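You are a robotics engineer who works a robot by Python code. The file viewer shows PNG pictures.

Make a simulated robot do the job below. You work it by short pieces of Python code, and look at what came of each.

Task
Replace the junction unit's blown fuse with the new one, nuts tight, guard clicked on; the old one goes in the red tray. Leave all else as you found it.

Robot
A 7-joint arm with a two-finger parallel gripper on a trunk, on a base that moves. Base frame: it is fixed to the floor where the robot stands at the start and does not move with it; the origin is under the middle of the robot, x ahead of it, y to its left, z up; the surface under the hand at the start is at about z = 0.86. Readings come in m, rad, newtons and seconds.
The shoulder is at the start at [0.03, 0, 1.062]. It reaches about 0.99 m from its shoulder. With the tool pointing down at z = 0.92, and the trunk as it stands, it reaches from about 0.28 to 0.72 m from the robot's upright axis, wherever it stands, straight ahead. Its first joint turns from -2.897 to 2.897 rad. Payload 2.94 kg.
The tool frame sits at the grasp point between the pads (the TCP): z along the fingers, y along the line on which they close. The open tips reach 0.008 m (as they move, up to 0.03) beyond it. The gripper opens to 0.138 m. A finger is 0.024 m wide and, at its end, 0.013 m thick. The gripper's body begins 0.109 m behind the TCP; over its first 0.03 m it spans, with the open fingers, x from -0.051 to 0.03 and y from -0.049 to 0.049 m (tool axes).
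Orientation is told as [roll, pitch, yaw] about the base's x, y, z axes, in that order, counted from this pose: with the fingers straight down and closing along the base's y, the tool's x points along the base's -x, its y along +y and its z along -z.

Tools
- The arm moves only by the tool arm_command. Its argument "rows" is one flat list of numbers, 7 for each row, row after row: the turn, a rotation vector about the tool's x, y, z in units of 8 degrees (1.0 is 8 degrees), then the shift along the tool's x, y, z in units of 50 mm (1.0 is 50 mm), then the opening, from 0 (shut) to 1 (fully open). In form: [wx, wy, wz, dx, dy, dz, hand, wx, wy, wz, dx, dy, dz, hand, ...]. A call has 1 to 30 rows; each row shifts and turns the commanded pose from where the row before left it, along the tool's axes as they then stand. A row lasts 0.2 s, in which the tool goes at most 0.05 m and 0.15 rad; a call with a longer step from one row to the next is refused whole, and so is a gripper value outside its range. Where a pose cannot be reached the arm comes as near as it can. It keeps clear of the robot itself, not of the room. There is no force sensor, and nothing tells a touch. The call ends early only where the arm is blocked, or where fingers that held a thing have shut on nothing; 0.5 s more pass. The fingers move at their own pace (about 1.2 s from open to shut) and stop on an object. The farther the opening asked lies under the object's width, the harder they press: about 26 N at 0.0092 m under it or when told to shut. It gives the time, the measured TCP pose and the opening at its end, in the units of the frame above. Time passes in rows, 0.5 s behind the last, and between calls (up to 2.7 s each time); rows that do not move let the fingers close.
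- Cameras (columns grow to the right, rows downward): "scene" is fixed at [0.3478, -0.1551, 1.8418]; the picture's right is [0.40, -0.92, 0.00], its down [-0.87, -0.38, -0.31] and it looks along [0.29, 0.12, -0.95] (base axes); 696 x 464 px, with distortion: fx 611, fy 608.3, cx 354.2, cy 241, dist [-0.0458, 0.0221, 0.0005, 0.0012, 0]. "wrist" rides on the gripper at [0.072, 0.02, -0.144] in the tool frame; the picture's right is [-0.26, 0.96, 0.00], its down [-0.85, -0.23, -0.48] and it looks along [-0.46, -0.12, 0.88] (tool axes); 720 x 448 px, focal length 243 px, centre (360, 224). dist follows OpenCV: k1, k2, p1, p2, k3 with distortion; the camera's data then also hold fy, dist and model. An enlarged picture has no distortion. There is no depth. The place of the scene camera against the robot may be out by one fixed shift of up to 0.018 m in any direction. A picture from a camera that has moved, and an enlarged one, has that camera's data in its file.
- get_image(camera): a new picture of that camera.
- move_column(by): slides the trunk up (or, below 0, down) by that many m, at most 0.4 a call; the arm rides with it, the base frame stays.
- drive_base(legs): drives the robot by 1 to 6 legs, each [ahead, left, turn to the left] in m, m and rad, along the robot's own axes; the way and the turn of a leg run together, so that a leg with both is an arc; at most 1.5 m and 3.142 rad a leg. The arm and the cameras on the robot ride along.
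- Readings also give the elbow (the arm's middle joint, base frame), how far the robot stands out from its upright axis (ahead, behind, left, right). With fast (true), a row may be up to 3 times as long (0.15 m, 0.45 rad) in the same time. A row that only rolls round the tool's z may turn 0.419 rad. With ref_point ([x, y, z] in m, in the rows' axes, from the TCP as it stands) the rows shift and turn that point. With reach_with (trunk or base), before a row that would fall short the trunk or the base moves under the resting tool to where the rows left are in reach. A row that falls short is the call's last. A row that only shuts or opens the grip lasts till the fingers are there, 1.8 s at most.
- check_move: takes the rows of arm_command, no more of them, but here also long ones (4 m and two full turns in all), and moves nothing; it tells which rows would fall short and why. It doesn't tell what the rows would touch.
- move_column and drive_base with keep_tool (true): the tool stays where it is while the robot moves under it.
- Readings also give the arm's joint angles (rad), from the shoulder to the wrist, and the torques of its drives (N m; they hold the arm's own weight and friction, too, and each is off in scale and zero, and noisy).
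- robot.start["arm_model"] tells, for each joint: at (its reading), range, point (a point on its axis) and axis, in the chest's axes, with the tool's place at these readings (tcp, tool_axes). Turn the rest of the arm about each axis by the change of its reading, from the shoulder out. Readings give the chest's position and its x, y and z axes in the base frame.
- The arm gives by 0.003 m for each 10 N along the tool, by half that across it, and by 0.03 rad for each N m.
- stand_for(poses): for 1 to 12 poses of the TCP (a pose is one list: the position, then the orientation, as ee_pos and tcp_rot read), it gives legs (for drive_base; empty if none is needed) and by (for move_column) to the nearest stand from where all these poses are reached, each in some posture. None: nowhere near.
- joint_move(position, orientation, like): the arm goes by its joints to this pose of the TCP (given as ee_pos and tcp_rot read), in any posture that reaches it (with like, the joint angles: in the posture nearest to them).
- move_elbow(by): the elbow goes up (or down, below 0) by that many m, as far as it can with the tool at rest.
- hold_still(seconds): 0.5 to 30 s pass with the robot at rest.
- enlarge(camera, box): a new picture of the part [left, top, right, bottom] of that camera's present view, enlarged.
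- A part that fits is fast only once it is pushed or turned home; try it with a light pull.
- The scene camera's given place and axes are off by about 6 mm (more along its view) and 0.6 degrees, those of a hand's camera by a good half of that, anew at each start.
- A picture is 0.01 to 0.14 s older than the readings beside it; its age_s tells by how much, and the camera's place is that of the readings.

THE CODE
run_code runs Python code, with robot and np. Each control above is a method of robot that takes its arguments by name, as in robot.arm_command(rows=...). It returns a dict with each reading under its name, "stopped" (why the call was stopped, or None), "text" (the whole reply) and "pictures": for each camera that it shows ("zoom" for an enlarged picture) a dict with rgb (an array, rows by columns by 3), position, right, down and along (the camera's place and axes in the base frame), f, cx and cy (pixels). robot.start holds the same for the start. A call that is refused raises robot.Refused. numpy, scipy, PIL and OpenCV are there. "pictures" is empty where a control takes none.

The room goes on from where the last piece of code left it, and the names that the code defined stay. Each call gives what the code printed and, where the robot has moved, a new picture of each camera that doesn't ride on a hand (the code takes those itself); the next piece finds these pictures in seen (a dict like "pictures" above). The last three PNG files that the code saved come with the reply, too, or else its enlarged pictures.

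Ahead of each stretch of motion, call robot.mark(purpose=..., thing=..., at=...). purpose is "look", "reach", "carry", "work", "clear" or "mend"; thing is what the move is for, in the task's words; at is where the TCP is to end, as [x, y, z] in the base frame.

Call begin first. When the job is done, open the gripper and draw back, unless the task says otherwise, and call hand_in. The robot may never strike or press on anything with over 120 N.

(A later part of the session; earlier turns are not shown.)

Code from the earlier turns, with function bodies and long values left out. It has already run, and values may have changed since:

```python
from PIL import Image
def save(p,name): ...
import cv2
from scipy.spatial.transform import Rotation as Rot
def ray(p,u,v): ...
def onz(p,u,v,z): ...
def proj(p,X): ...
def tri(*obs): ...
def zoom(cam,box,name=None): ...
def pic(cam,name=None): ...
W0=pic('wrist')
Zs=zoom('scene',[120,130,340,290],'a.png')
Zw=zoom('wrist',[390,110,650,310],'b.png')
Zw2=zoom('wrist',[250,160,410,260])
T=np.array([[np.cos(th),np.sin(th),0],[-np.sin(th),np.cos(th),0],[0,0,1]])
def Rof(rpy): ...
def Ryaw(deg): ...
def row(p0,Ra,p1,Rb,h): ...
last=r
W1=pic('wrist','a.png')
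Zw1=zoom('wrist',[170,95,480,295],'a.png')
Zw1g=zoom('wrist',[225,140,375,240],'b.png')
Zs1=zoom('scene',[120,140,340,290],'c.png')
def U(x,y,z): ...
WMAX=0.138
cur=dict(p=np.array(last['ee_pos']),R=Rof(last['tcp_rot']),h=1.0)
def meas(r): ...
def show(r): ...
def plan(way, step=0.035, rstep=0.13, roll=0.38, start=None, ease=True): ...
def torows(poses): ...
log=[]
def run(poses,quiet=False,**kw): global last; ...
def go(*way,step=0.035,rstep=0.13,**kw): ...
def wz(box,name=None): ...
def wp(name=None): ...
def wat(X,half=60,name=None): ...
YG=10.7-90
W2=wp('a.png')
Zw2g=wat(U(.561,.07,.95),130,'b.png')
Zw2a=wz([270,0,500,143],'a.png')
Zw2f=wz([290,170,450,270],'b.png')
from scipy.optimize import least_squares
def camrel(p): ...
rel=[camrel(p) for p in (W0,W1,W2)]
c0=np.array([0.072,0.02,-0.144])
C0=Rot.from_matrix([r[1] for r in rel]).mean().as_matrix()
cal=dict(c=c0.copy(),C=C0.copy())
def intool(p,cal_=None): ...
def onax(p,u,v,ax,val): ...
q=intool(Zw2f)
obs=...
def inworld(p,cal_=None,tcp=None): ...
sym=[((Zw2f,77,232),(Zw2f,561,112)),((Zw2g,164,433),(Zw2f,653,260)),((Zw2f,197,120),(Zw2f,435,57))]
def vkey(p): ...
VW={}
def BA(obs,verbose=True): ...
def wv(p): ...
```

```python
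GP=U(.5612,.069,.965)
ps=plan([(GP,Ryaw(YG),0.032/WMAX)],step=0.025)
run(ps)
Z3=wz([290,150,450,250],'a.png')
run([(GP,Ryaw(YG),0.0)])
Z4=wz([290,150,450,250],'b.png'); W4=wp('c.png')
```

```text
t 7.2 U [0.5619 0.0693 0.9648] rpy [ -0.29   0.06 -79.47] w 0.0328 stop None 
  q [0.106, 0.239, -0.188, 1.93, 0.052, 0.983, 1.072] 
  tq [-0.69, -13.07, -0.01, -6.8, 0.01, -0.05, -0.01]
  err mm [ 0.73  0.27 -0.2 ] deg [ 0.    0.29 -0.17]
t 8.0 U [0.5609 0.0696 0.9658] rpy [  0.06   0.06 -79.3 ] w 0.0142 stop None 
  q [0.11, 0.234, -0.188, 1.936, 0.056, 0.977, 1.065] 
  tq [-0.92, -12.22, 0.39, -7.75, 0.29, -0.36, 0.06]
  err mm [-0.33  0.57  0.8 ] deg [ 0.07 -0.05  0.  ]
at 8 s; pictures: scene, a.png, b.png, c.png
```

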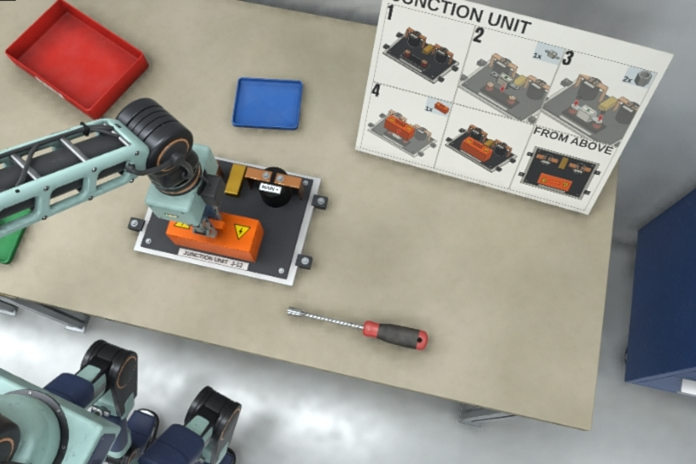

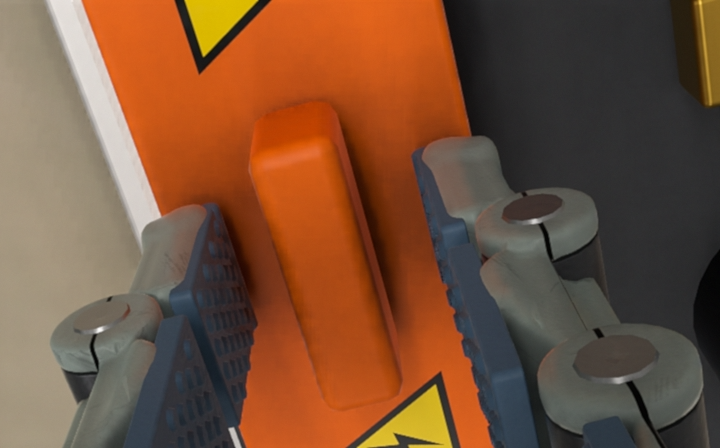

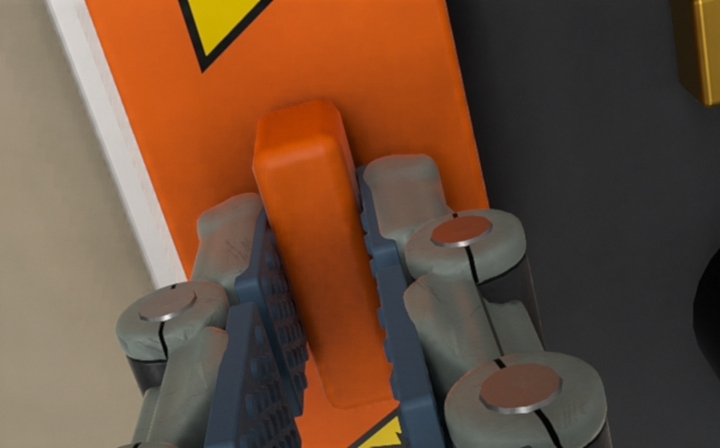

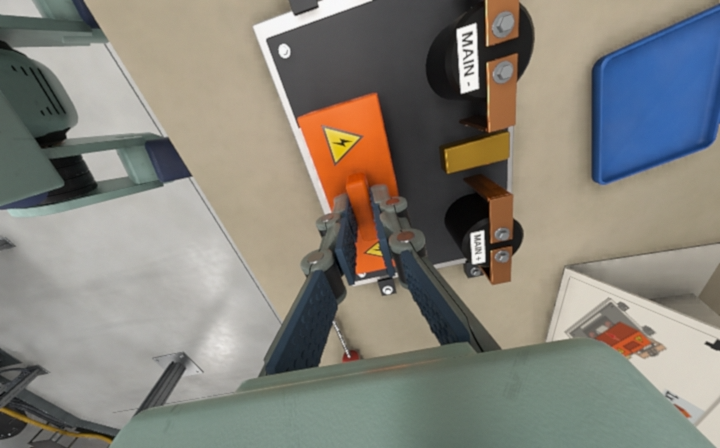

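```python
Z4a=wz([240,10,420,122]); Z4b=wz([400,0,580,112]); Z4c=wz([340,200,520,312]); Z4d=wz([280,85,420,172])
robot.mark(purpose='work',thing='guard',at=list(GP+[0,0,.075]))
run([(GP+[0,0,d],Ryaw(YG),0) for d in (.003,.007,.012,.02,.035,.055,.075)])
W5=wp('a.png'); zoom('scene',[120,140,340,290],'b.png')
```

```text
t 9.6 U [0.5609 0.0698 1.0216] rpy [  0.17   0.06 -79.3 ] w 0.0 stop stopped in row 7: the held thing left the tool; the commanded pose is now the measured one 
  q [0.101, 0.168, -0.194, 1.848, 0.037, 1.127, 1.082] 
  tq [-1.21, -12.39, 0.76, -7.61, 0.01, 0.12, 0.1]
  err mm [ -0.29   0.77 -18.4 ] deg [ 0.09 -0.16  0.  ]
STOPPED clock: 9.6
ee_pos: [0.5382, 0.1727, 1.0216]
tcp_rot: [0.003, 0.001, -1.384]
width: 0.0
joint angles: [0.101, 0.168, -0.194, 1.848, 0.037, 1.127, 1.082]
joint torques: [-1.21, -12.39, 0.76, -7.61, 0.01, 0.12, 0.1]
elbow: [0.2239, 0.2687, 1.4117]
joints allow a turn about the tool's z of: [1.92, -4.189]
trunk travel left (down, up): [-0.283, 0.171]
robot x, y, heading: [0.0984, 0.2853, 0.004]
stands out: [0.49, 0.283, 0.283, 0.283]
chest position: [0.1004, 0.2853, 1.0614]
chest axes: [[1.0, 0.0032, 0.0001], [-0.0032, 1.0, 0.0], [-0.0001, 0.0, 1.0]]
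stopped in row 7: the held thing left the tool; the commanded pose is now the measured one
at 10 s; pictures: scene, a.png, b.png
```

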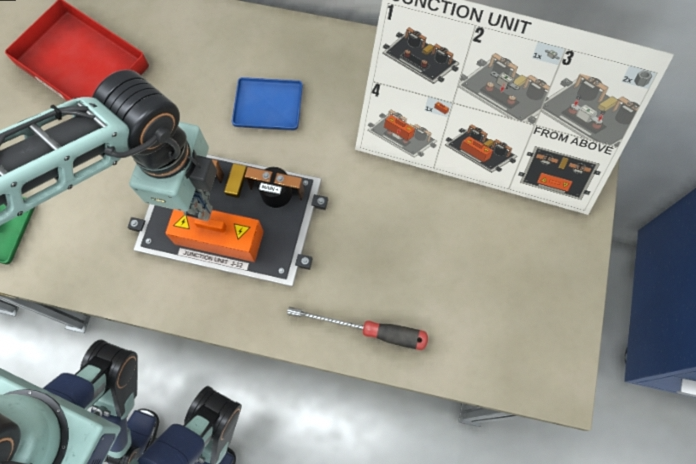

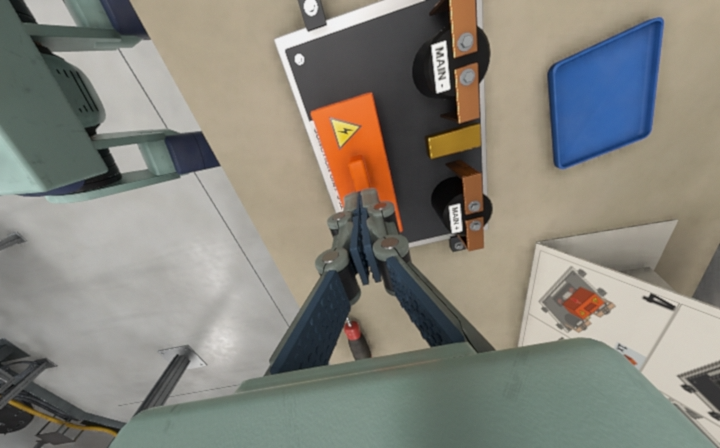

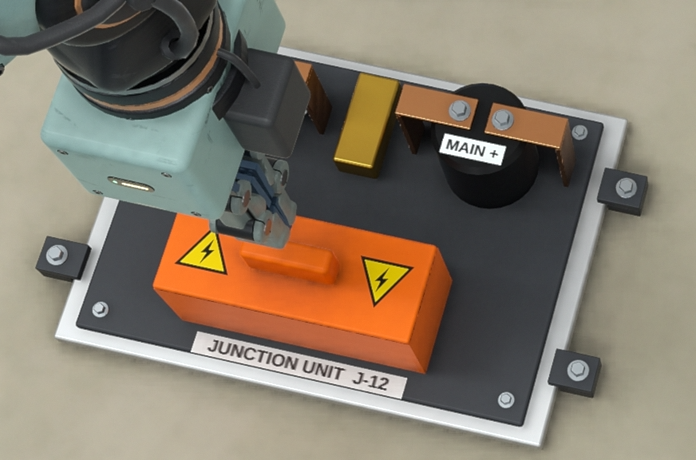

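```python
p,R=meas(last); cur.update(p=p,R=R,h=0.)
Zs5=zoom('scene',[120,140,340,290])
d=np.abs(Zs5['rgb'].astype(int)-Zs1['rgb'].astype(int)).clip(0,85)*3; Image.fromarray(d.astype('uint8')).save('a.png')
def mosaic(ps,name,cols=2):
    ims=[p['rgb'] if isinstance(p,dict) else p for p in ps]; h=max(i.shape[0] for i in ims); w=max(i.shape[1] for i in ims); rows=(len(ims)+cols-1)//cols
    M=np.zeros((h*rows,w*cols,3),'uint8')
    for k,i in enumerate(ims): M[(k//cols)*h:(k//cols)*h+i.shape[0],(k%cols)*w:(k%cols)*w+i.shape[1]]=i
    Image.fromarray(M).save(name)
mosaic([Z4a,Z4b,Z4c,Z4d],'b.png')
Z5=wz([260,85,460,210],'c.png')
```

```text
at 10 s; pictures: a.png, b.png, c.png
```

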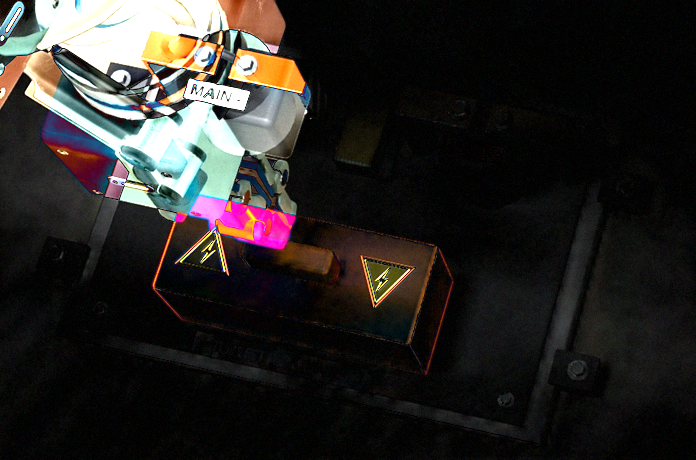

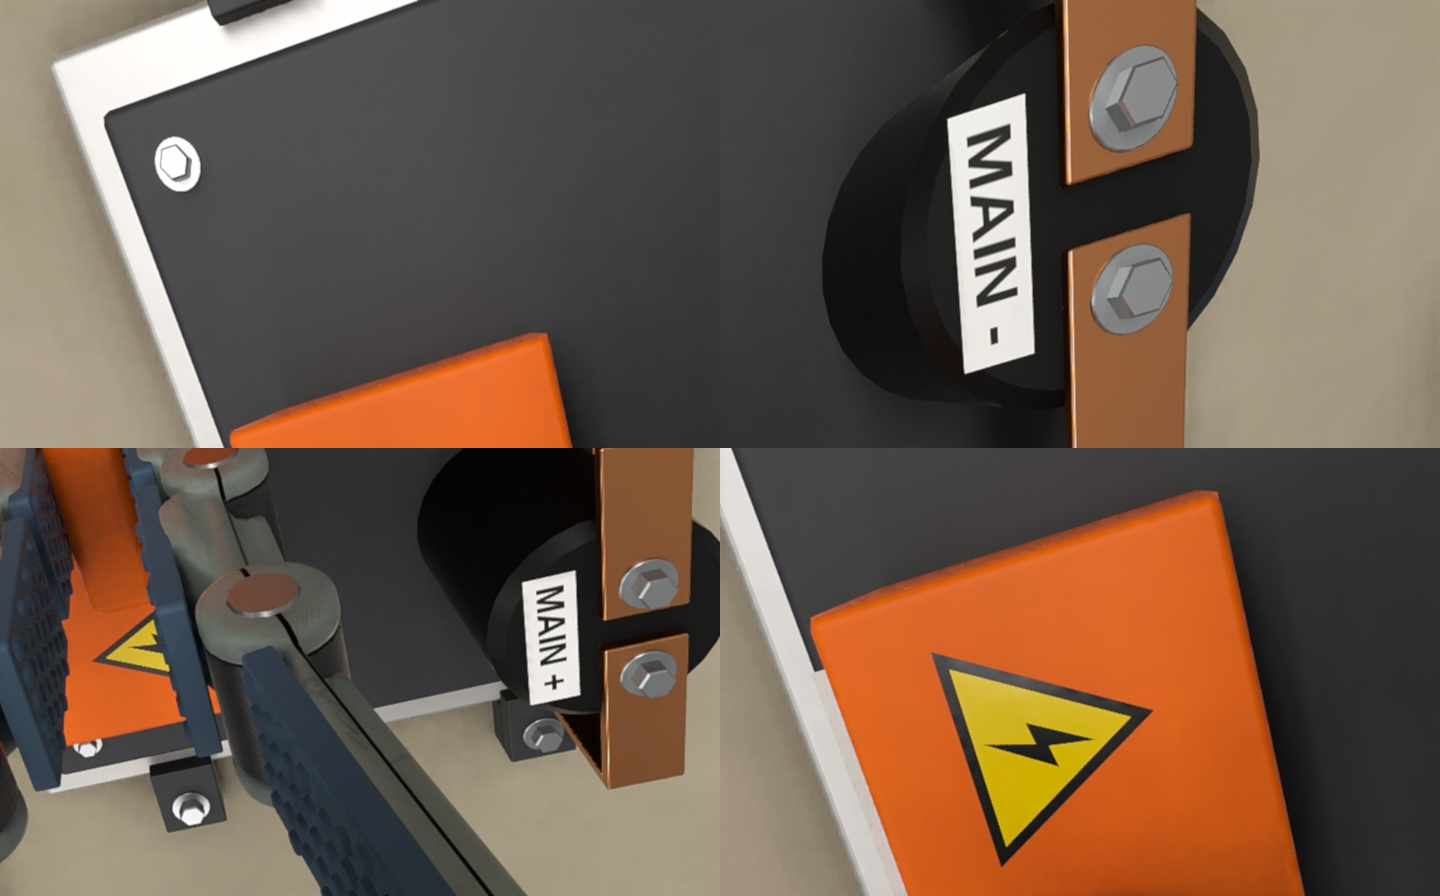

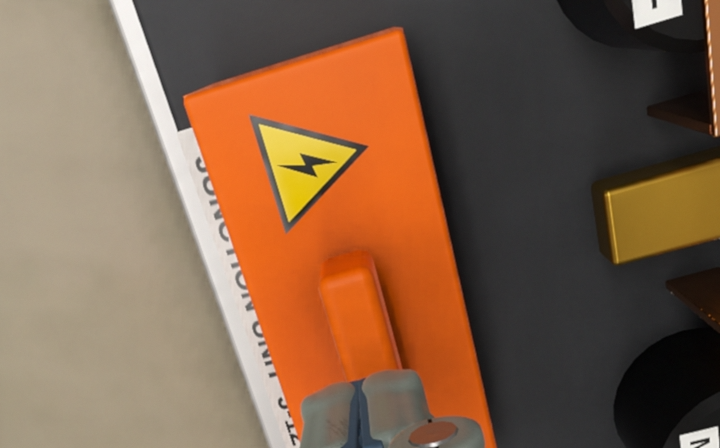

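```python
def shift(a,b,box):
    l,t,r_,bt=box; A=cv2.cvtColor(a['rgb'],cv2.COLOR_RGB2GRAY).astype('float32'); B=cv2.cvtColor(b['rgb'],cv2.COLOR_RGB2GRAY).astype('float32')
    w=np.array([[1,0,l],[0,1,t]],'float32'); cc,w=cv2.findTransformECC(A[t:bt,l:r_],B,w,cv2.MOTION_TRANSLATION,(3,100,1e-6)); return w[:,2]-[l,t],round(cc,3)
print('right tri',shift(Zs1,Zs5,(352,250,420,312)),'left tri',shift(Zs1,Zs5,(172,240,235,282)),'label',shift(Zs1,Zs5,(200,340,400,400)))
obs['pbFL'].append((Z4a,175,163)); obs['plFL'].append((Z4a,51,65)); obs['mm1'].append((Z4b,419,94)); obs['mm2'].append((Z4b,419,287))
obs['mp1'].append((Z4c,653,139)); obs['mp2'].append((Z4c,653,230)); obs['clRF'].append((Z4c,191,362))
obs['t1'].append((Z4d,281,418)); obs['t2'].append((Z4d,211,204)); obs['t3'].append((Z4d,434,262)); obs['t4'].append((Z4c,93,212))
obs['t1'].append((Z3,200,74)); obs['t5'].append((Z3,441,371))
PT=BA(obs)
q=intool(Z4)
print('pivots',onax(q,168,301,0,.0125),onax(q,461,230,0,.0125),onax(q,521,388,0,.0125))
print('tips',onax(q,262,197,0,.012),onax(q,358,169,0,.012))
print('handle top near',onax(q,295,158,1,0),'handle top far',onax(intool(Z3),364,403,1,0),'base near',onax(intool(Z3),295,106,1,0))
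```

```text
right tri (array([-1.0327, -0.5092]), 0.986) left tri (array([-1.3286, -0.1859]), 0.99) label (array([0.0104, 0.0253]), 0.997)
cost 21.473204462172447 158 dc mm [ 1.3496 -3.3663  0.0292] [0.9674 0.6108 3.9988] drot deg [-0.1189 -0.306   0.139 ] [0.1225 0.1729 0.1506]
[[ 0.2403  0.1129  0.4429  0.3336 -0.5809 -0.0482]
 [-0.555   0.1137 -0.5475  0.343   0.2627 -0.5959]
 [ 0.4519 -0.1119 -1.1461  0.8114  0.7461 -1.1363]
 [-0.0622 -0.404   0.6051 -0.7238 -0.3588  1.8537]
 [-0.0889  0.2793  0.4392 -0.1572 -0.0956 -0.2385]]
[[ 0.0123  0.0343 -0.0087]
 [ 0.0122  0.0354 -0.049 ]
 [ 0.0119  0.0201  0.0248]]
clLF [0.5541 0.2189 0.8779] [0.7 1.  4.3]
clRF [ 0.5538 -0.0807  0.8782] [0.7 1.  4.3]
pbFL [0.5291 0.1849 0.8786] [0.7 0.8 4.3]
pbFR [ 0.5292 -0.0462  0.8793] [0.7 0.9 4.3]
mp1 [0.666  0.0095 0.9352] [0.8 0.8 4.2]
mp2 [ 0.6657 -0.014   0.9358] [0.8 0.9 4.2]
mm1 [0.6665 0.1532 0.9341] [1.4 0.9 4.8]
mm2 [0.6657 0.1293 0.9361] [1.5 0.8 5. ]
plFL [0.5106 0.2073 0.8701] [0.8 0.9 4.3]
t1 [0.5489 0.1022 0.9368] [0.5 0.6 4.2]
t2 [0.5487 0.1306 0.936 ] [0.5 0.7 4.2]
t3 [0.5743 0.1162 0.9353] [0.5 0.7 4.2]
t4 [0.5487 0.0227 0.9354] [0.5 1.  4.3]
t5 [0.574  0.0359 0.9342] [0.5 1.  4.4]
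t6 [0.574  0.0086 0.9363] [0.6 0.7 4.2]
pivots [ 0.0125 -0.0206 -0.0097] [ 0.0125  0.0206 -0.0104] [ 0.0125  0.0217 -0.0509]
tips [ 0.012  -0.0085  0.0221] [0.012  0.0077 0.0235]
handle top near [0.0217 0.     0.0083] handle top far [-0.0189  0.      0.0031] base near [0.0227 0.     0.0306]
at 10 s; pictures: none, as the robot has not moved
```

```python
mosaic([zoom('scene',[355,85,471,162]),zoom('scene',[368,12,484,89]),zoom('scene',[425,105,541,182]),zoom('scene',[455,48,571,125])],'a.png')
zoom('scene',[160,200,276,277],'b.png')
print(log[-2]['text'])
```

```text
clock: 8.0
ee_pos: [0.5382, 0.1725, 0.9658]
tcp_rot: [0.001, 0.001, -1.384]
width: 0.0142
joint angles: [0.11, 0.234, -0.188, 1.936, 0.056, 0.977, 1.065]
joint torques: [-0.92, -12.22, 0.39, -7.75, 0.29, -0.36, 0.06]
elbow: [0.2457, 0.2684, 1.4055]
joints allow a turn about the tool's z of: [2.094, -4.189]
trunk travel left (down, up): [-0.283, 0.171]
robot x, y, heading: [0.0984, 0.2853, 0.004]
stands out: [0.491, 0.283, 0.283, 0.283]
chest position: [0.1004, 0.2853, 1.0614]
chest axes: [[1.0, 0.0032, 0.0002], [-0.0032, 1.0, 0.0001], [-0.0002, -0.0001, 1.0]]
at 10 s; pictures: a.png, b.png
```

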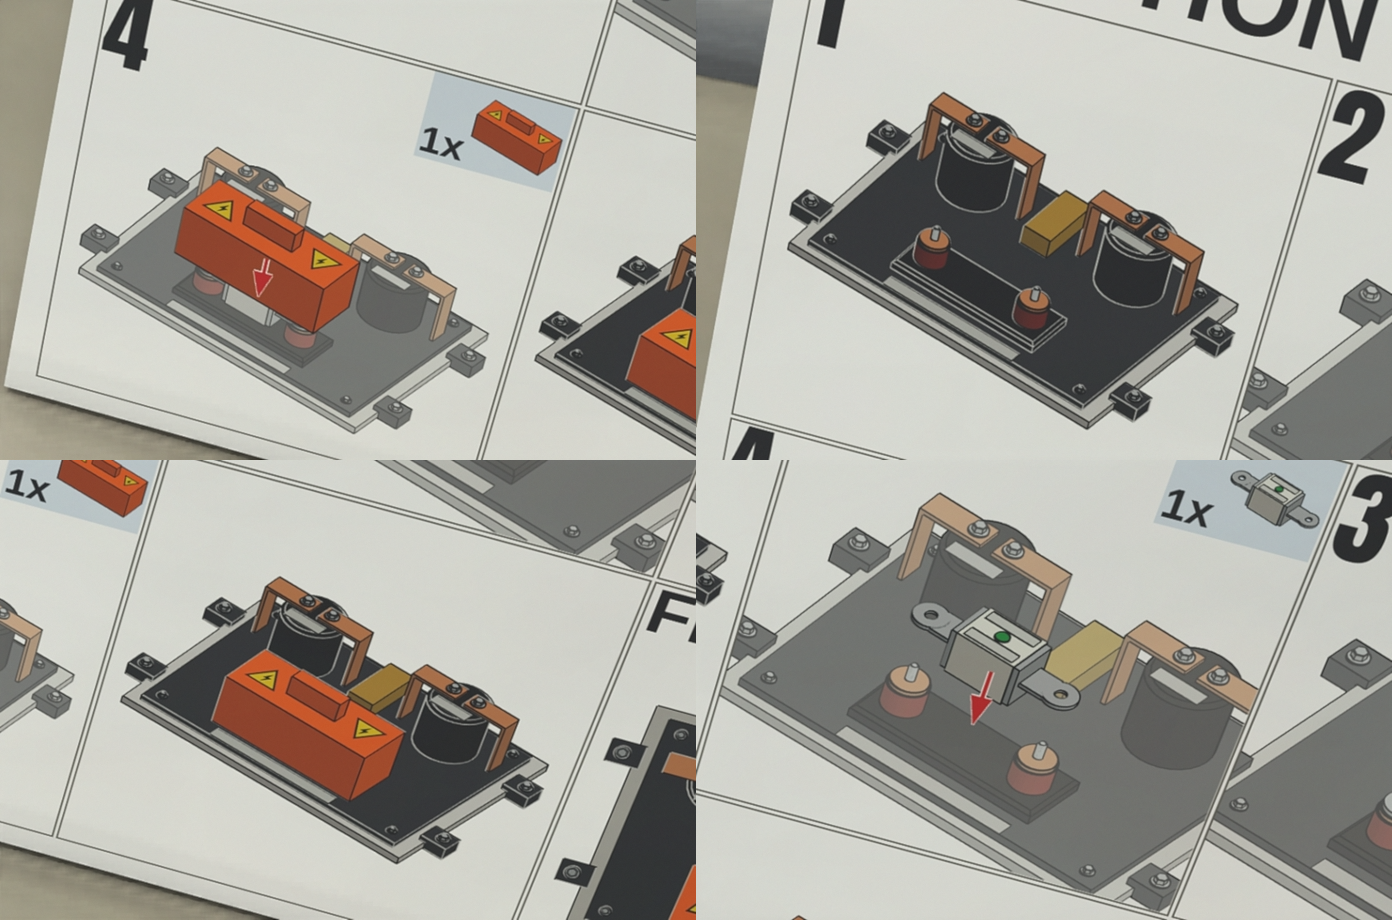

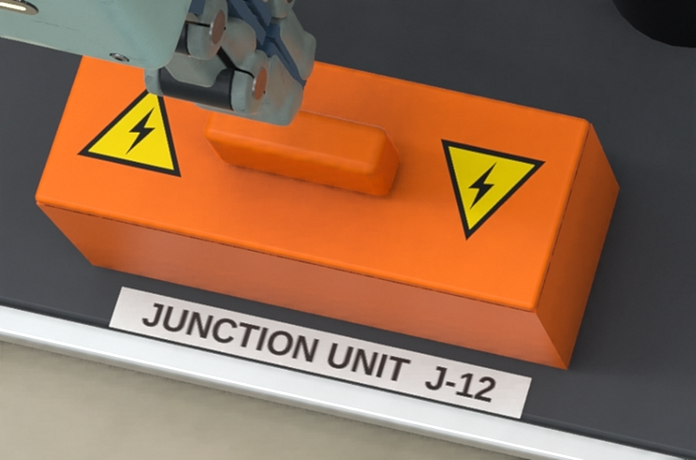

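```python
AM=robot.start['arm_model']
def fk(r):
    q=np.array(r['joint angles']); Rr=np.eye(3); tt=np.zeros(3); ax=[];pt=[]
    for i in range(7):
        a=np.array(AM['axis'][i]); a=a/np.linalg.norm(a); p=np.array(AM['point'][i])
        ax.append(Rr@a); pt.append(Rr@p+tt)
        Ri=Rot.from_rotvec(a*(q[i]-AM['at'][i])).as_matrix(); tt=tt+Rr@(p-Ri@p); Rr=Rr@Ri
    tcp=Rr@np.array(AM['tcp'])+tt; Rt=Rr@np.array(AM['tool_axes']).T
    Cc=np.array(r['chest axes']).T; cp=np.array(r['chest position'])
    J=np.array([np.r_[Cc@np.cross(a,tcp-p),Cc@a] for a,p in zip(ax,pt)]).T
    return cp+Cc@tcp,Cc@Rt,J
def fz(r,r0):
    J=fk(r)[2]; d=np.array(r['joint torques'])-np.array(r0['joint torques'])
    F=np.linalg.lstsq(J[:3].T,d,rcond=None)[0]; return T@F
for r in log: print(T@fk(r)[0],T@meas(r)[0])
GP=U(.5612,.0695,.922)
robot.mark(purpose='mend',thing='guard',at=list(GP))
h=0.076/WMAX
run([(U(.5612,.0695,z),Ryaw(YG),h) for z in (1.015,1.0,.985,.972,.955,.935,.922)])
rA=last; Z6=wz([240,90,480,240],'a.png')
run([(GP,Ryaw(YG),0.0)]); rB=last
Z7=wz([240,90,480,240],'b.png'); Zs7=zoom('scene',[120,140,340,290],'c.png')
```

```text
[0.5619 0.0705 1.0204] [0.5615 0.0711 1.0201]
[0.5628 0.0696 0.9637] [0.5619 0.0693 0.9648]
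[0.5618 0.0691 0.964 ] [0.5609 0.0696 0.9658]
[0.5618 0.0687 1.0199] [0.5609 0.0698 1.0216]
t 11.5 U [0.5602 0.0703 0.9218] rpy [  0.06   0.06 -79.3 ] w 0.0758 stop None 
  q [0.113, 0.3, -0.187, 1.991, 0.075, 0.859, 1.049] 
  tq [-0.64, -12.45, -0.01, -6.14, 0.13, -0.06, -0.01]
  err mm [-1.    0.81 -0.2 ] deg [ 0.07 -0.05  0.  ]
t 12.6 U [0.5602 0.0703 0.9214] rpy [  0.06   0.06 -79.3 ] w 0.055 stop None 
  q [0.113, 0.3, -0.187, 1.991, 0.075, 0.857, 1.047] 
  tq [-0.77, -13.17, -0.23, -6.47, 0.06, 0.06, 0.08]
  err mm [-1.    0.81 -0.6 ] deg [ 0.07 -0.05  0.  ]
at 13 s; pictures: scene, a.png, b.png, c.png
```

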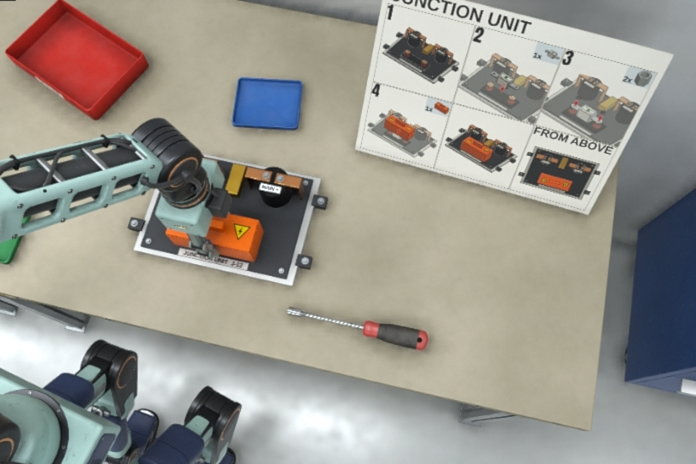

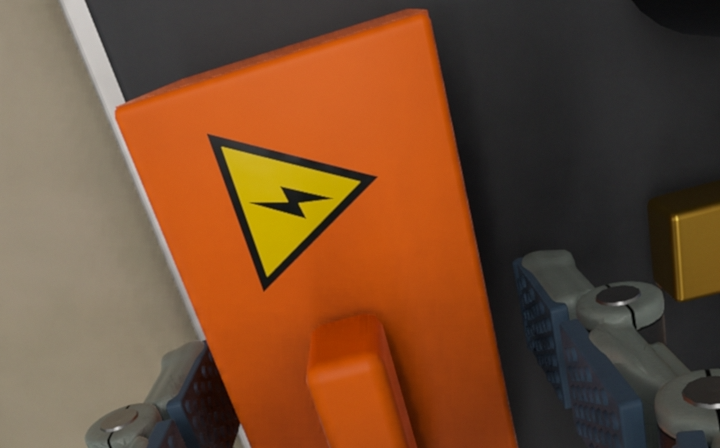

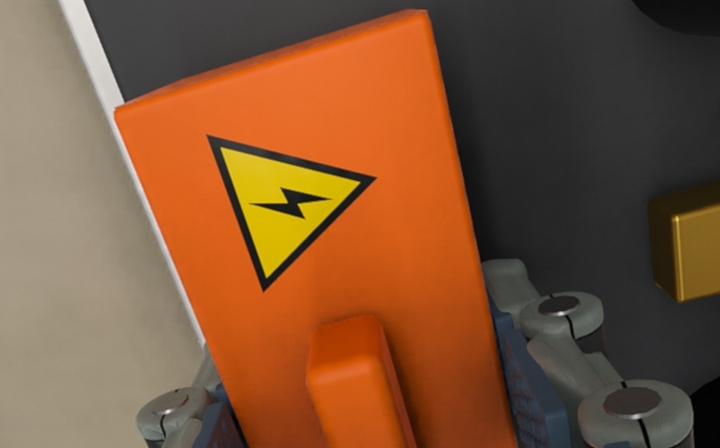

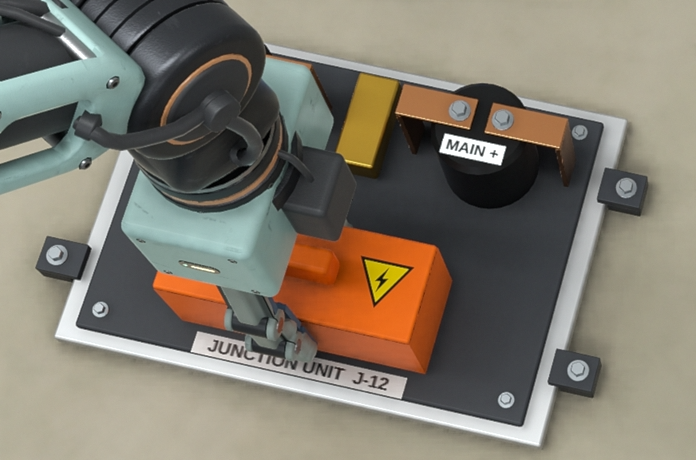

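```python
W7=wp(); Z7a=wz([200,0,380,112]); Z7b=wz([440,100,620,212]); GPmeas=meas(last)
robot.mark(purpose='work',thing='guard',at=list(GP+[0,0,.012]))
run([(GP+[0,0,d],Ryaw(YG),0) for d in (.002,.004,.006,.008,.010,.012)])
print(fz(last,rB))
Z8=wz([240,90,480,240],'a.png'); Zs8=zoom('scene',[120,140,340,290],'b.png')
print('in hand',shift(Z7,Z8,(200,125,385,300)))
```

```text
t 14.2 U [0.562  0.0699 0.934 ] rpy [  0.06   0.06 -79.3 ] w 0.055 stop None 
  q [0.11, 0.279, -0.188, 1.977, 0.07, 0.892, 1.054] 
  tq [-0.88, -13.27, -0.06, -7.4, 0.03, 0.07, 0.08]
  err mm [0.84 0.36 0.  ] deg [ 0.07 -0.05  0.  ]
[ 1.2734 -0.3019  0.2623]
in hand (array([ 0.0192, -0.0122]), 1.0)
at 14 s; pictures: scene, a.png, b.png
```

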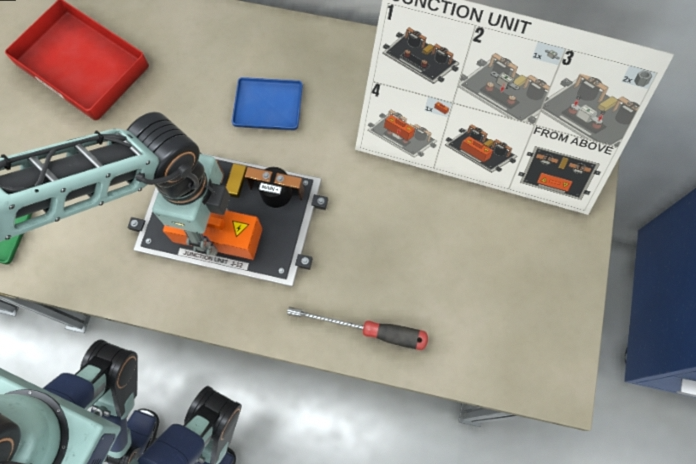

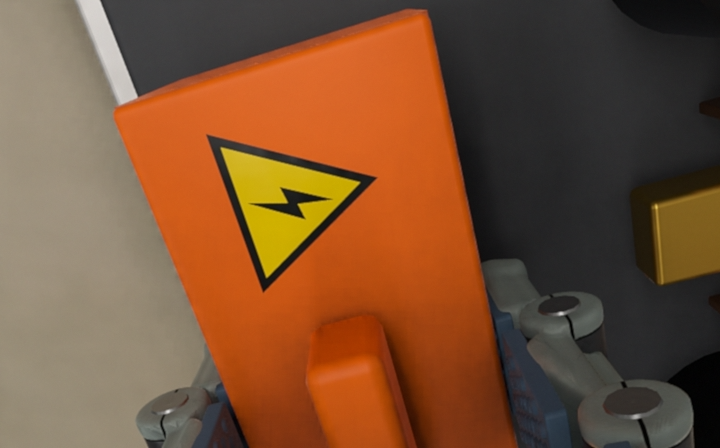

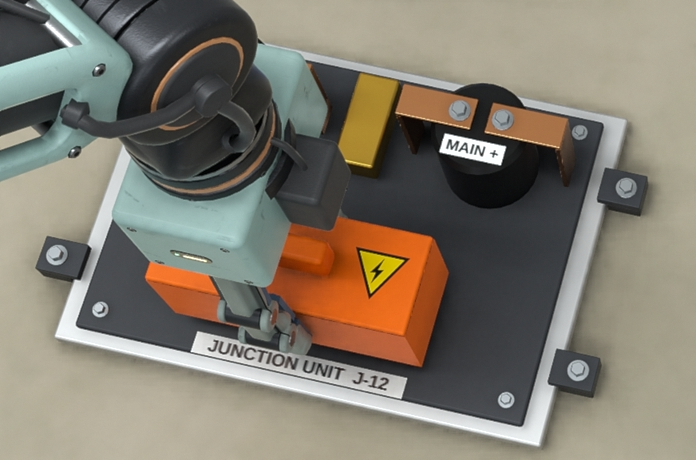

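```python
def tw(*o):
    X,e=tri(*[(wv(p),u,v) for p,u,v in o]); return T@X,e
print('label',tw((Zw1g,493,22),(Zw,427,114)),tw((Zw1g,143,159),(Zw,230,178),(Zw2f,241,209)))
print('plate corner',tw((Zw1,466,39),(Zw,544,43),(Zw2a,51,158),(Z4a,104,114)))
print('card corner',tw((W1,284,313),(W2,538,244),(W4,565,268),(W0,434,320)))
print('table corner',onz(wv(W0),118,262,.86))
W8=wp('a.png')
mosaic([cv2.resize(Zw['rgb'][40:140,520:640],None,fx=6,fy=6,interpolation=cv2.INTER_CUBIC),cv2.resize(Zw1['rgb'][190:310,80:200],None,fx=5,fy=5,interpolation=cv2.INTER_CUBIC)],'b.png')
```

```text
label (array([0.5293, 0.1289, 0.8786]), [0.0003, 0.0003]) (array([0.5181, 0.0092, 0.8775]), [0.0003, 0.0002, 0.0005])
plate corner (array([0.5181, 0.1966, 0.8747]), [0.0002, 0.0005, 0.0002, 0.0002])
card corner (array([ 0.7752, -0.113 ,  0.8696]), [0.0009, 0.0008, 0.0011, 0.0011])
table corner [ 0.492  -0.4965  0.86  ]
at 14 s; pictures: a.png, b.png
```

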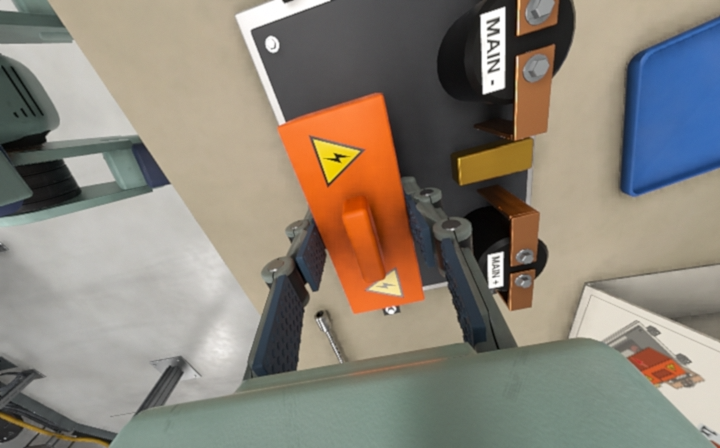

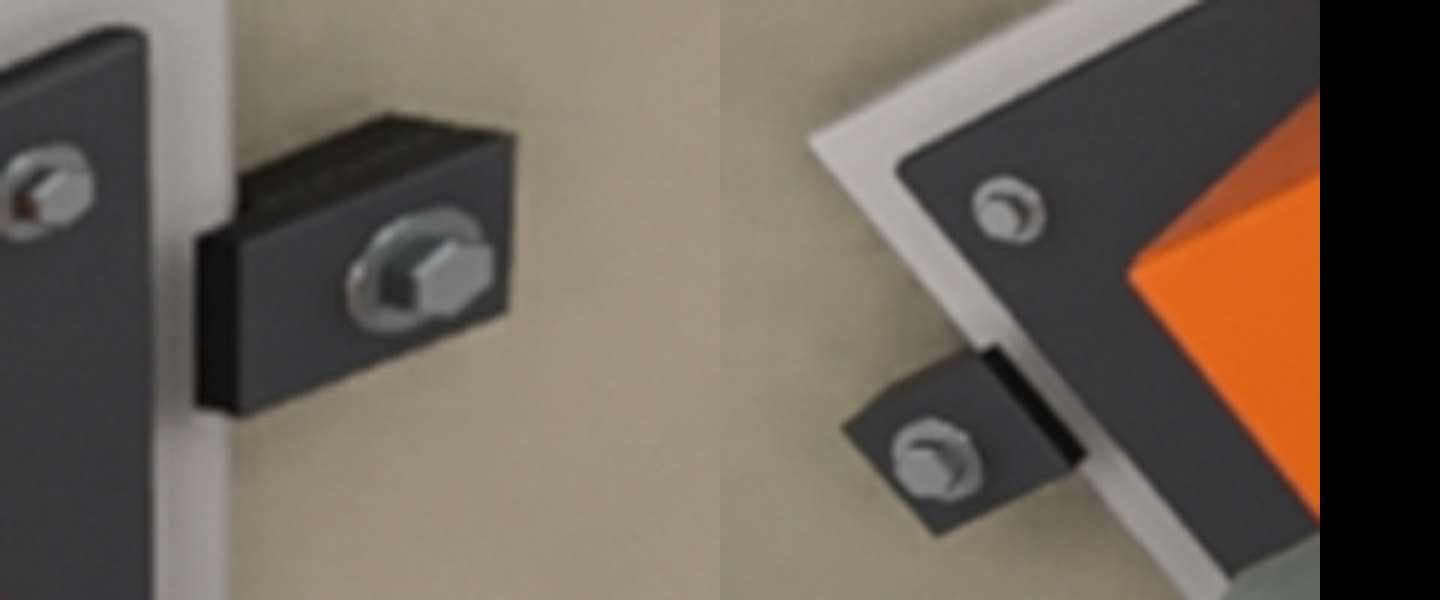

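```python
top,e=tw((Zw,520+516/6-.5,40+134/6-.5),(Zw1,534,56)); print(top,e)
def vert(p,u,v,xy):
    o,d=ray(p,u,v); t=((np.array(xy)-o[:2])@d[:2])/(d[:2]@d[:2]); X=o+t*d; return X[2],np.linalg.norm(X[:2]-xy)
print(vert(wv(Zw),520+392/6-.5,40+113/6-.5,U(*top)[:2]))
g,e=tw((Zw,522,141),(Zw1g,514,67)); print(g,e,vert(wv(Zw),444,114,U(*g)[:2]))
```

```text
[0.5431 0.2272 0.8781] [0.0005, 0.0005]
(np.float64(0.8653349301264458), np.float64(0.0004820140361694807))
[0.5344 0.1389 0.9347] [0.0001, 0.0001] (np.float64(0.8778396140814938), np.float64(0.00026818018315805504))
at 14 s; pictures: none, as the robot has not moved
```

```python
print('green corner',T@onz(wv(W1),548,57,.875),'red near',T@onz(wv(W1),515,285,.9),T@onz(wv(W1),668,190,.865))
GT=U(.61,.325,.9097); RG=Ryaw(YG)
robot.mark(purpose='carry',thing='guard',at=list(GT))
ps=plan([(U(.5612,.0695,.985),RG,0),(U(.563,.09,1.003),RG,0),(U(.60,.28,1.0),RG,0),(U(.61,.325,.965),RG,0),(U(.61,.325,.92),RG,0)],step=0.035)
ps+=[(GT+[0,0,.004],RG,0),(GT,RG,0)]
run(ps)
Z9=wz([240,90,480,240]); print('in hand',shift(Z7,Z9,(200,125,385,300)))
W9=wp('a.png'); Zs9=zoom('scene',[160,195,276,272],'b.png')
```

```text
green corner [0.5533 0.4027 0.875 ] red near [0.8655 0.3041 0.9   ] [0.8125 0.5569 0.865 ]
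t 17.3 U [0.6124 0.3247 0.9082] rpy [ -0.06   0.06 -79.3 ] w 0.055 stop None 
  q [-0.314, 0.344, 0.031, 1.96, -0.01, 0.838, 1.74] 
  tq [-0.96, -14.93, 0.51, -6.86, 0.06, 0.01, 0.04]
  err mm [ 2.44 -0.26 -1.5 ] deg [0.05 0.07 0.  ]
in hand (array([-0.0217, -0.0871]), 0.934)
at 17 s; pictures: scene, a.png, b.png
```

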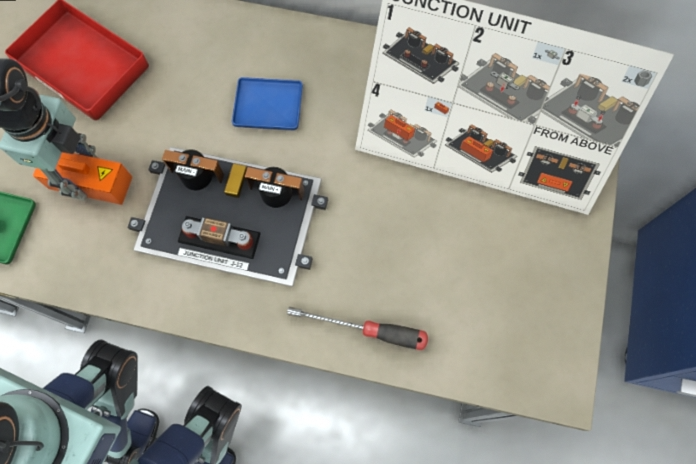

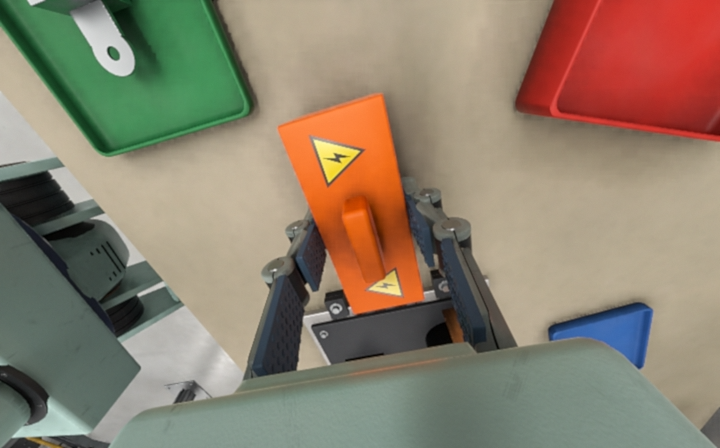

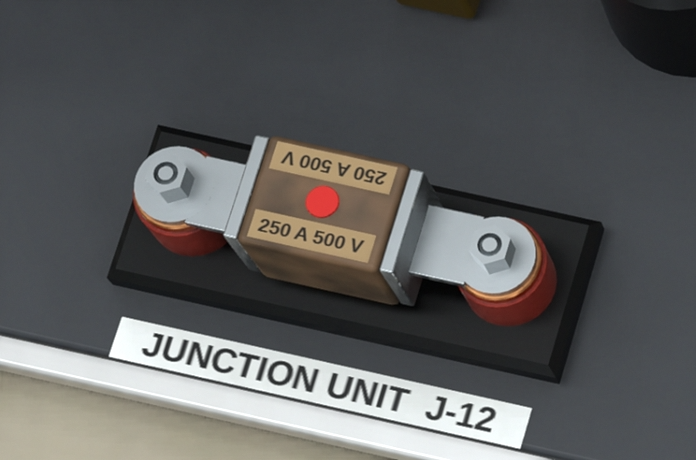

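```python
print(T@fk(last)[0])
sobs=[(Zs,74,267,'clLF'),(Zs1,578,369,'clRF'),(Zs1,100,309,'pbFL'),(Zs1,506,399,'pbFR'),(Zs1,458,109,'mp1'),(Zs1,502,118,'mp2'),(Zs1,202,54,'mm1'),(Zs1,245,63,'mm2'),(Zs1,229,275,'t1'),(Zs1,177,263,'t2'),(Zs1,217,225,'t3'),(Zs1,376,306,'t4'),(Zs1,362,256,'t5'),(Zs1,415,268,'t6')]
def sc(p,x=None):
    x=SC if x is None else x; Q=Rot.from_rotvec(x[3:]).as_matrix(); q=dict(p); q.update(position=p['position']+x[:3],right=Q@p['right'],down=Q@p['down'],along=Q@p['along']); return q
s=least_squares(lambda x:np.concatenate([proj(sc(p,x),PT[n])-[u,v] for p,u,v,n in sobs]+[x[:3]/.012,x[3:]/.01]),np.zeros(6),x_scale=.001); SC=s.x; print(SC,s.fun.round(1))
q=sc(Zs9)
def onU(p,u,v,ax,val):
    o,d=ray(p,u,v); o=T@o; d=T@d; return o+d*(val-o[ax])/d[ax]
for n,uv in dict(nutL=(166,173),nutR=(490,244),dot=(322,201),ringR=(497,255),ringL=(173,185)).items(): print(n,onU(q,*uv,0,.5615))
for n,uv in dict(c1=(256,136),c2=(225,235),c3=(423,171),c4=(394,271)).items(): print(n,onU(q,*uv,2,.927))
for n,uv in dict(p1=(158,125),p2=(108,280),p3=(603,222),p4=(560,380)).items(): print(n,onU(q,*uv,2,.881))
Z9g=wz([20,0,260,160],'a.png')
```

```text
[0.6123 0.3252 0.9078]
[-0.0053  0.0019  0.0099 -0.0102  0.0118 -0.0029] [ 0.1  0.3  0.9  0.5 -0.2 -0.2 -0.  -1.   0.9 -0.1 -0.9 -0.1  1.3  0.8 -0.8  0.5 -1.2 -1.3 -1.2  0.1  0.3 -0.6 -0.8  0.9  2.6  1.3 -0.8 -1.1 -0.4
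  0.2  0.8 -1.   1.2 -0.3]
nutL [0.5615 0.1154 0.9181]
nutR [0.5615 0.0239 0.9176]
dot [0.5615 0.0698 0.9241]
ringR [0.5615 0.0236 0.9079]
ringL [0.5615 0.1163 0.9073]
c1 [0.5746 0.0917 0.927 ]
c2 [0.5457 0.0916 0.927 ]
c3 [0.5749 0.0448 0.927 ]
c4 [0.546  0.0445 0.927 ]
p1 [0.5849 0.135  0.881 ]
p2 [0.5376 0.1349 0.881 ]
p3 [0.5848 0.0039 0.881 ]
p4 [0.5374 0.0033 0.881 ]
at 17 s; pictures: a.png
```

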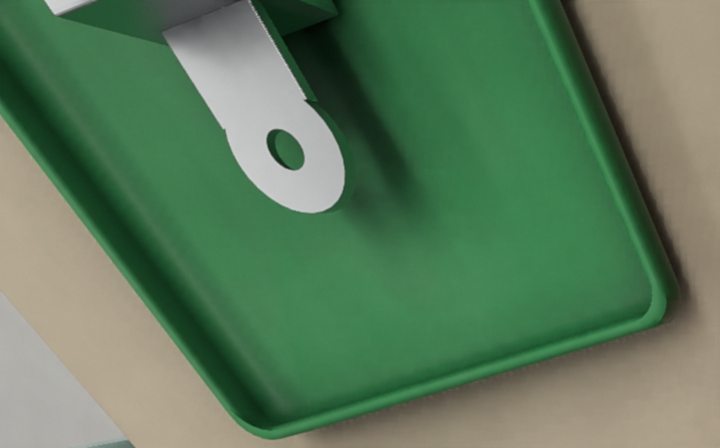

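```python
def ortho(p,c,z,half=0.015,n=600):
    # top view of plane z round unit-frame point c; picture up = +x', left = +y'
    s=np.linspace(half,-half,n); xx,yy=np.meshgrid(c[0]+s,c[1]+s,indexing='ij')
    X=np.stack([xx,yy,np.full_like(xx,z)],-1)@T; d=X-p['position']; a=d@p['along']
    u=p['cx']+p['f']*(d@p['right'])/a; v=p['cy']+p.get('fy',p['f'])*(d@p['down'])/a
    return cv2.remap(p['rgb'],u.astype('float32'),v.astype('float32'),cv2.INTER_CUBIC)
def stretch(im,lo=60,hi=230): return ((im.astype(float)-lo)*255/(hi-lo)).clip(0,255).astype('uint8')
mosaic([stretch(ortho(sc(Zs9),(.5615,.1154),.918)),stretch(ortho(sc(Zs9),(.5615,.0239),.918))],'a.png')
```

```text
at 17 s; pictures: a.png
```

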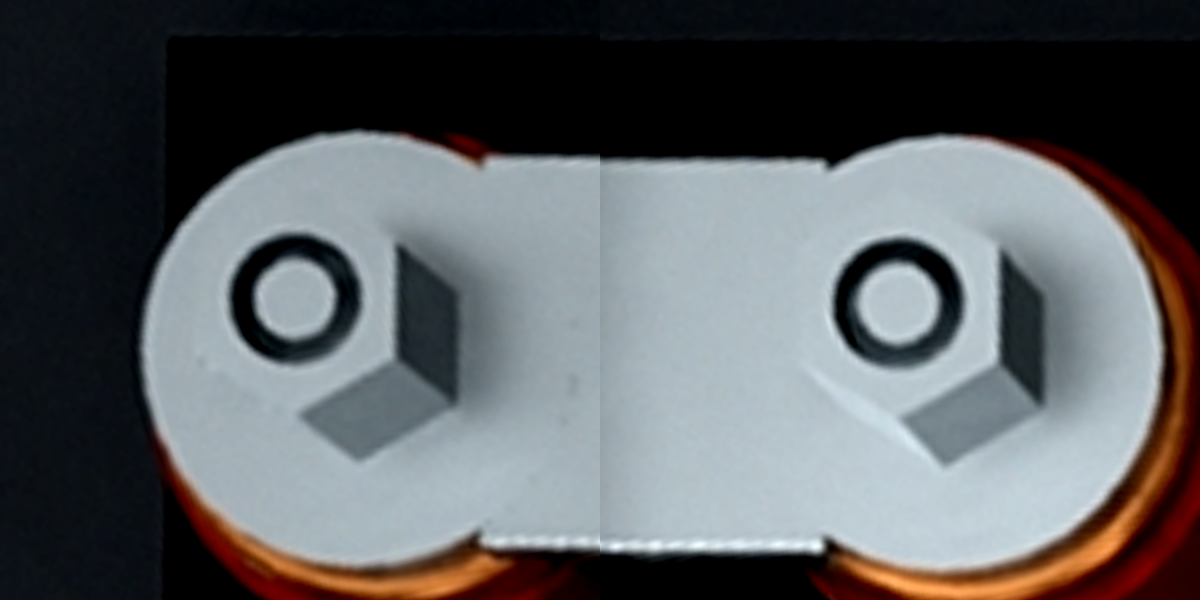

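```python
q=intool(Zw); print('open tip',onax(q,240,143,0,.012),'piv',onax(q,366,171,0,.0123),onax(q,529,259,0,.0123))
def Ru(a): return Ryaw(10.7+a)
NL=np.array([.5615,.1156]); NR=np.array([.5615,.0238])
robot.mark(purpose='clear',thing='guard',at=list(GT+[0,0,.08]))
run([(GT,RG,0.076/WMAX)]); GTmeas=meas(last)
Z10=wz([240,90,480,240]); print('after release',shift(Z7,Z10,(200,125,385,300)))
robot.mark(purpose='reach',thing='left nut',at=list(U(*NL,.937)))
ps=plan([(U(.61,.325,.985),RG,.076/WMAX),(U(.605,.30,1.0),Ru(-95),.07/WMAX),(U(.565,.135,.985),Ru(-170),.02/WMAX),(U(*NL,.962),Ru(-180),.015/WMAX)],rstep=.14)
run(ps)
W10=wp('a.png'); Z10=wz([300,140,420,215],'b.png')
```

```text
open tip [0.012  0.0693 0.0039] piv [ 0.0123  0.0836 -0.0301] [ 0.0123  0.0848 -0.0706]
t 18.1 U [0.6124 0.3246 0.9087] rpy [  0.06   0.06 -79.3 ] w 0.0759 stop None 
  q [-0.314, 0.344, 0.031, 1.96, -0.01, 0.84, 1.74] 
  tq [-0.62, -13.72, 0.45, -6.6, 0.01, 0.05, 0.05]
  err mm [ 2.42 -0.36 -1.  ] deg [ 0.07 -0.05  0.  ]
after release (array([5.2742, 0.267 ]), 0.901)
t 21.5 U [0.5617 0.1145 0.9585] rpy [  -0.17    0.06 -169.31] w 0.0165 stop None 
  q [-0.11, 0.204, -0.316, 2.004, 0.082, 0.948, 2.707] 
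  tq [-1.4, -12.13, 0.16, -7.03, -0.03, -0.1, 0.05]
  err mm [ 0.23 -1.1  -3.5 ] deg [ 0.18 -0.02 -0.01]
at 22 s; pictures: scene, a.png, b.png
```

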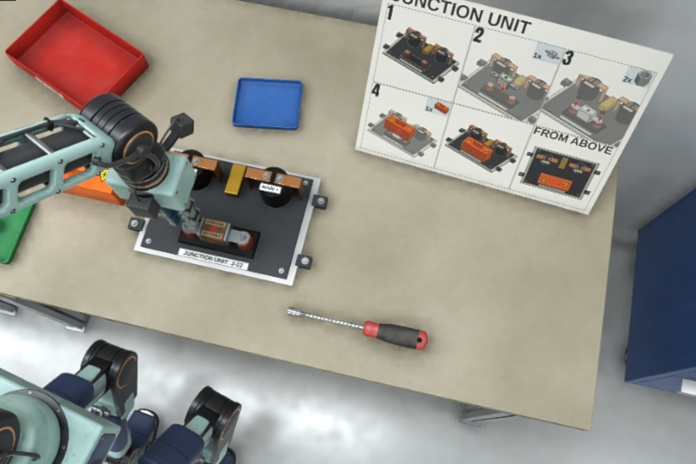

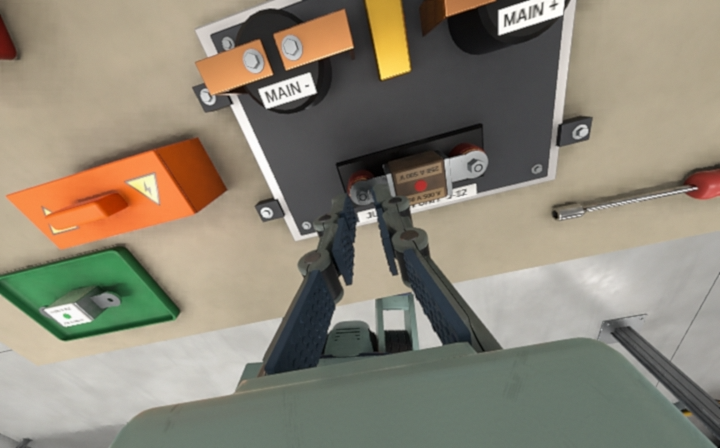

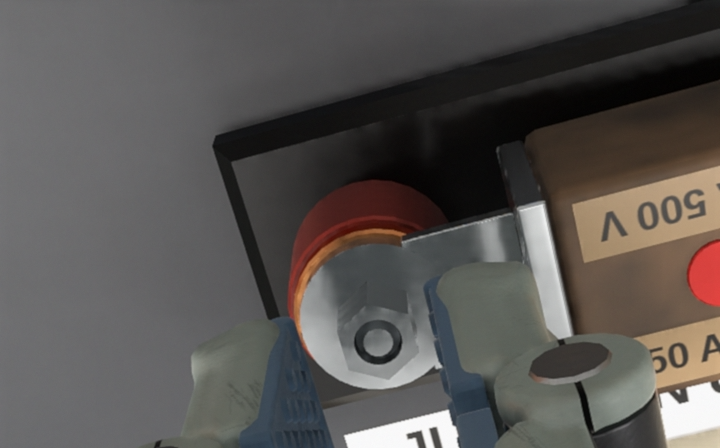

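```python
print(last['text']); print(T@fk(last)[0])
for r in log: print(r['chest position'],r['trunk travel left (down, up)'],T@(fk(r)[0]-meas(r)[0])*1e3,np.degrees(Rot.from_matrix(fk(r)[1]@meas(r)[1].T).as_rotvec()))
Z10a=wz([190,30,330,117]); Z10b=wz([240,180,360,255]); Z10c=wz([480,110,600,185]); Z10d=wz([380,135,500,210])
mosaic([Z10a,Z10b,Z10c,Z10d],'a.png'); Z10g=wz([20,260,160,347],'b.png')
```

```text
clock: 21.5
ee_pos: [0.5307, 0.2168, 0.9585]
tcp_rot: [-0.003, 0.001, -2.955]
width: 0.0165
joint angles: [-0.11, 0.204, -0.316, 2.004, 0.082, 0.948, 2.707]
joint torques: [-1.4, -12.13, 0.16, -7.03, -0.03, -0.1, 0.05]
elbow: [0.2366, 0.2878, 1.4092]
joints allow a turn about the tool's z of: [0.349, -5.934]
trunk travel left (down, up): [-0.283, 0.171]
robot x, y, heading: [0.0984, 0.2853, 0.004]
stands out: [0.529, 0.283, 0.283, 0.283]
chest position: [0.1006, 0.2853, 1.0614]
chest axes: [[1.0, 0.0033, -0.0001], [-0.0033, 1.0, 0.0], [0.0001, 0.0, 1.0]]
[0.5618 0.1153 0.9578]
[0.1005, 0.2853, 1.0614] [-0.283, 0.171] [ 0.4295 -0.5642  0.3109] [-0.0507 -0.0756  0.1013]
[0.1006, 0.2853, 1.0614] [-0.283, 0.171] [ 0.8702  0.3597 -1.1139] [0.0385 0.054  0.0169]
[0.1004, 0.2853, 1.0614] [-0.283, 0.171] [ 0.9691 -0.4316 -1.7519] [ 0.1228  0.0328 -0.1259]
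[0.1004, 0.2853, 1.0614] [-0.283, 0.171] [ 0.8992 -1.0448 -1.6729] [-0.0506  0.0363 -0.1705]
[0.1005, 0.2853, 1.0614] [-0.283, 0.171] [ 0.9968 -1.0916 -1.8783] [ 0.0702  0.1409 -0.1612]
[0.1005, 0.2853, 1.0614] [-0.283, 0.171] [ 1.4677 -1.3641 -1.4791] [ 0.0323  0.0325 -0.0468]
[0.1005, 0.2853, 1.0614] [-0.283, 0.171] [-0.1169  0.0217 -1.2145] [ 0.1097  0.0369 -0.0996]
[0.1007, 0.2854, 1.0614] [-0.283, 0.171] [-0.142   0.4588 -0.3904] [ 0.1056  0.0323 -0.169 ]
[0.1005, 0.2853, 1.0614] [-0.283, 0.171] [-0.8269  0.4124 -0.7427] [ 0.0504  0.2352 -0.1686]
[0.1006, 0.2853, 1.0614] [-0.283, 0.171] [ 0.0555  0.7548 -0.6646] [0.0578 0.1664 0.1902]
at 22 s; pictures: a.png, b.png
```

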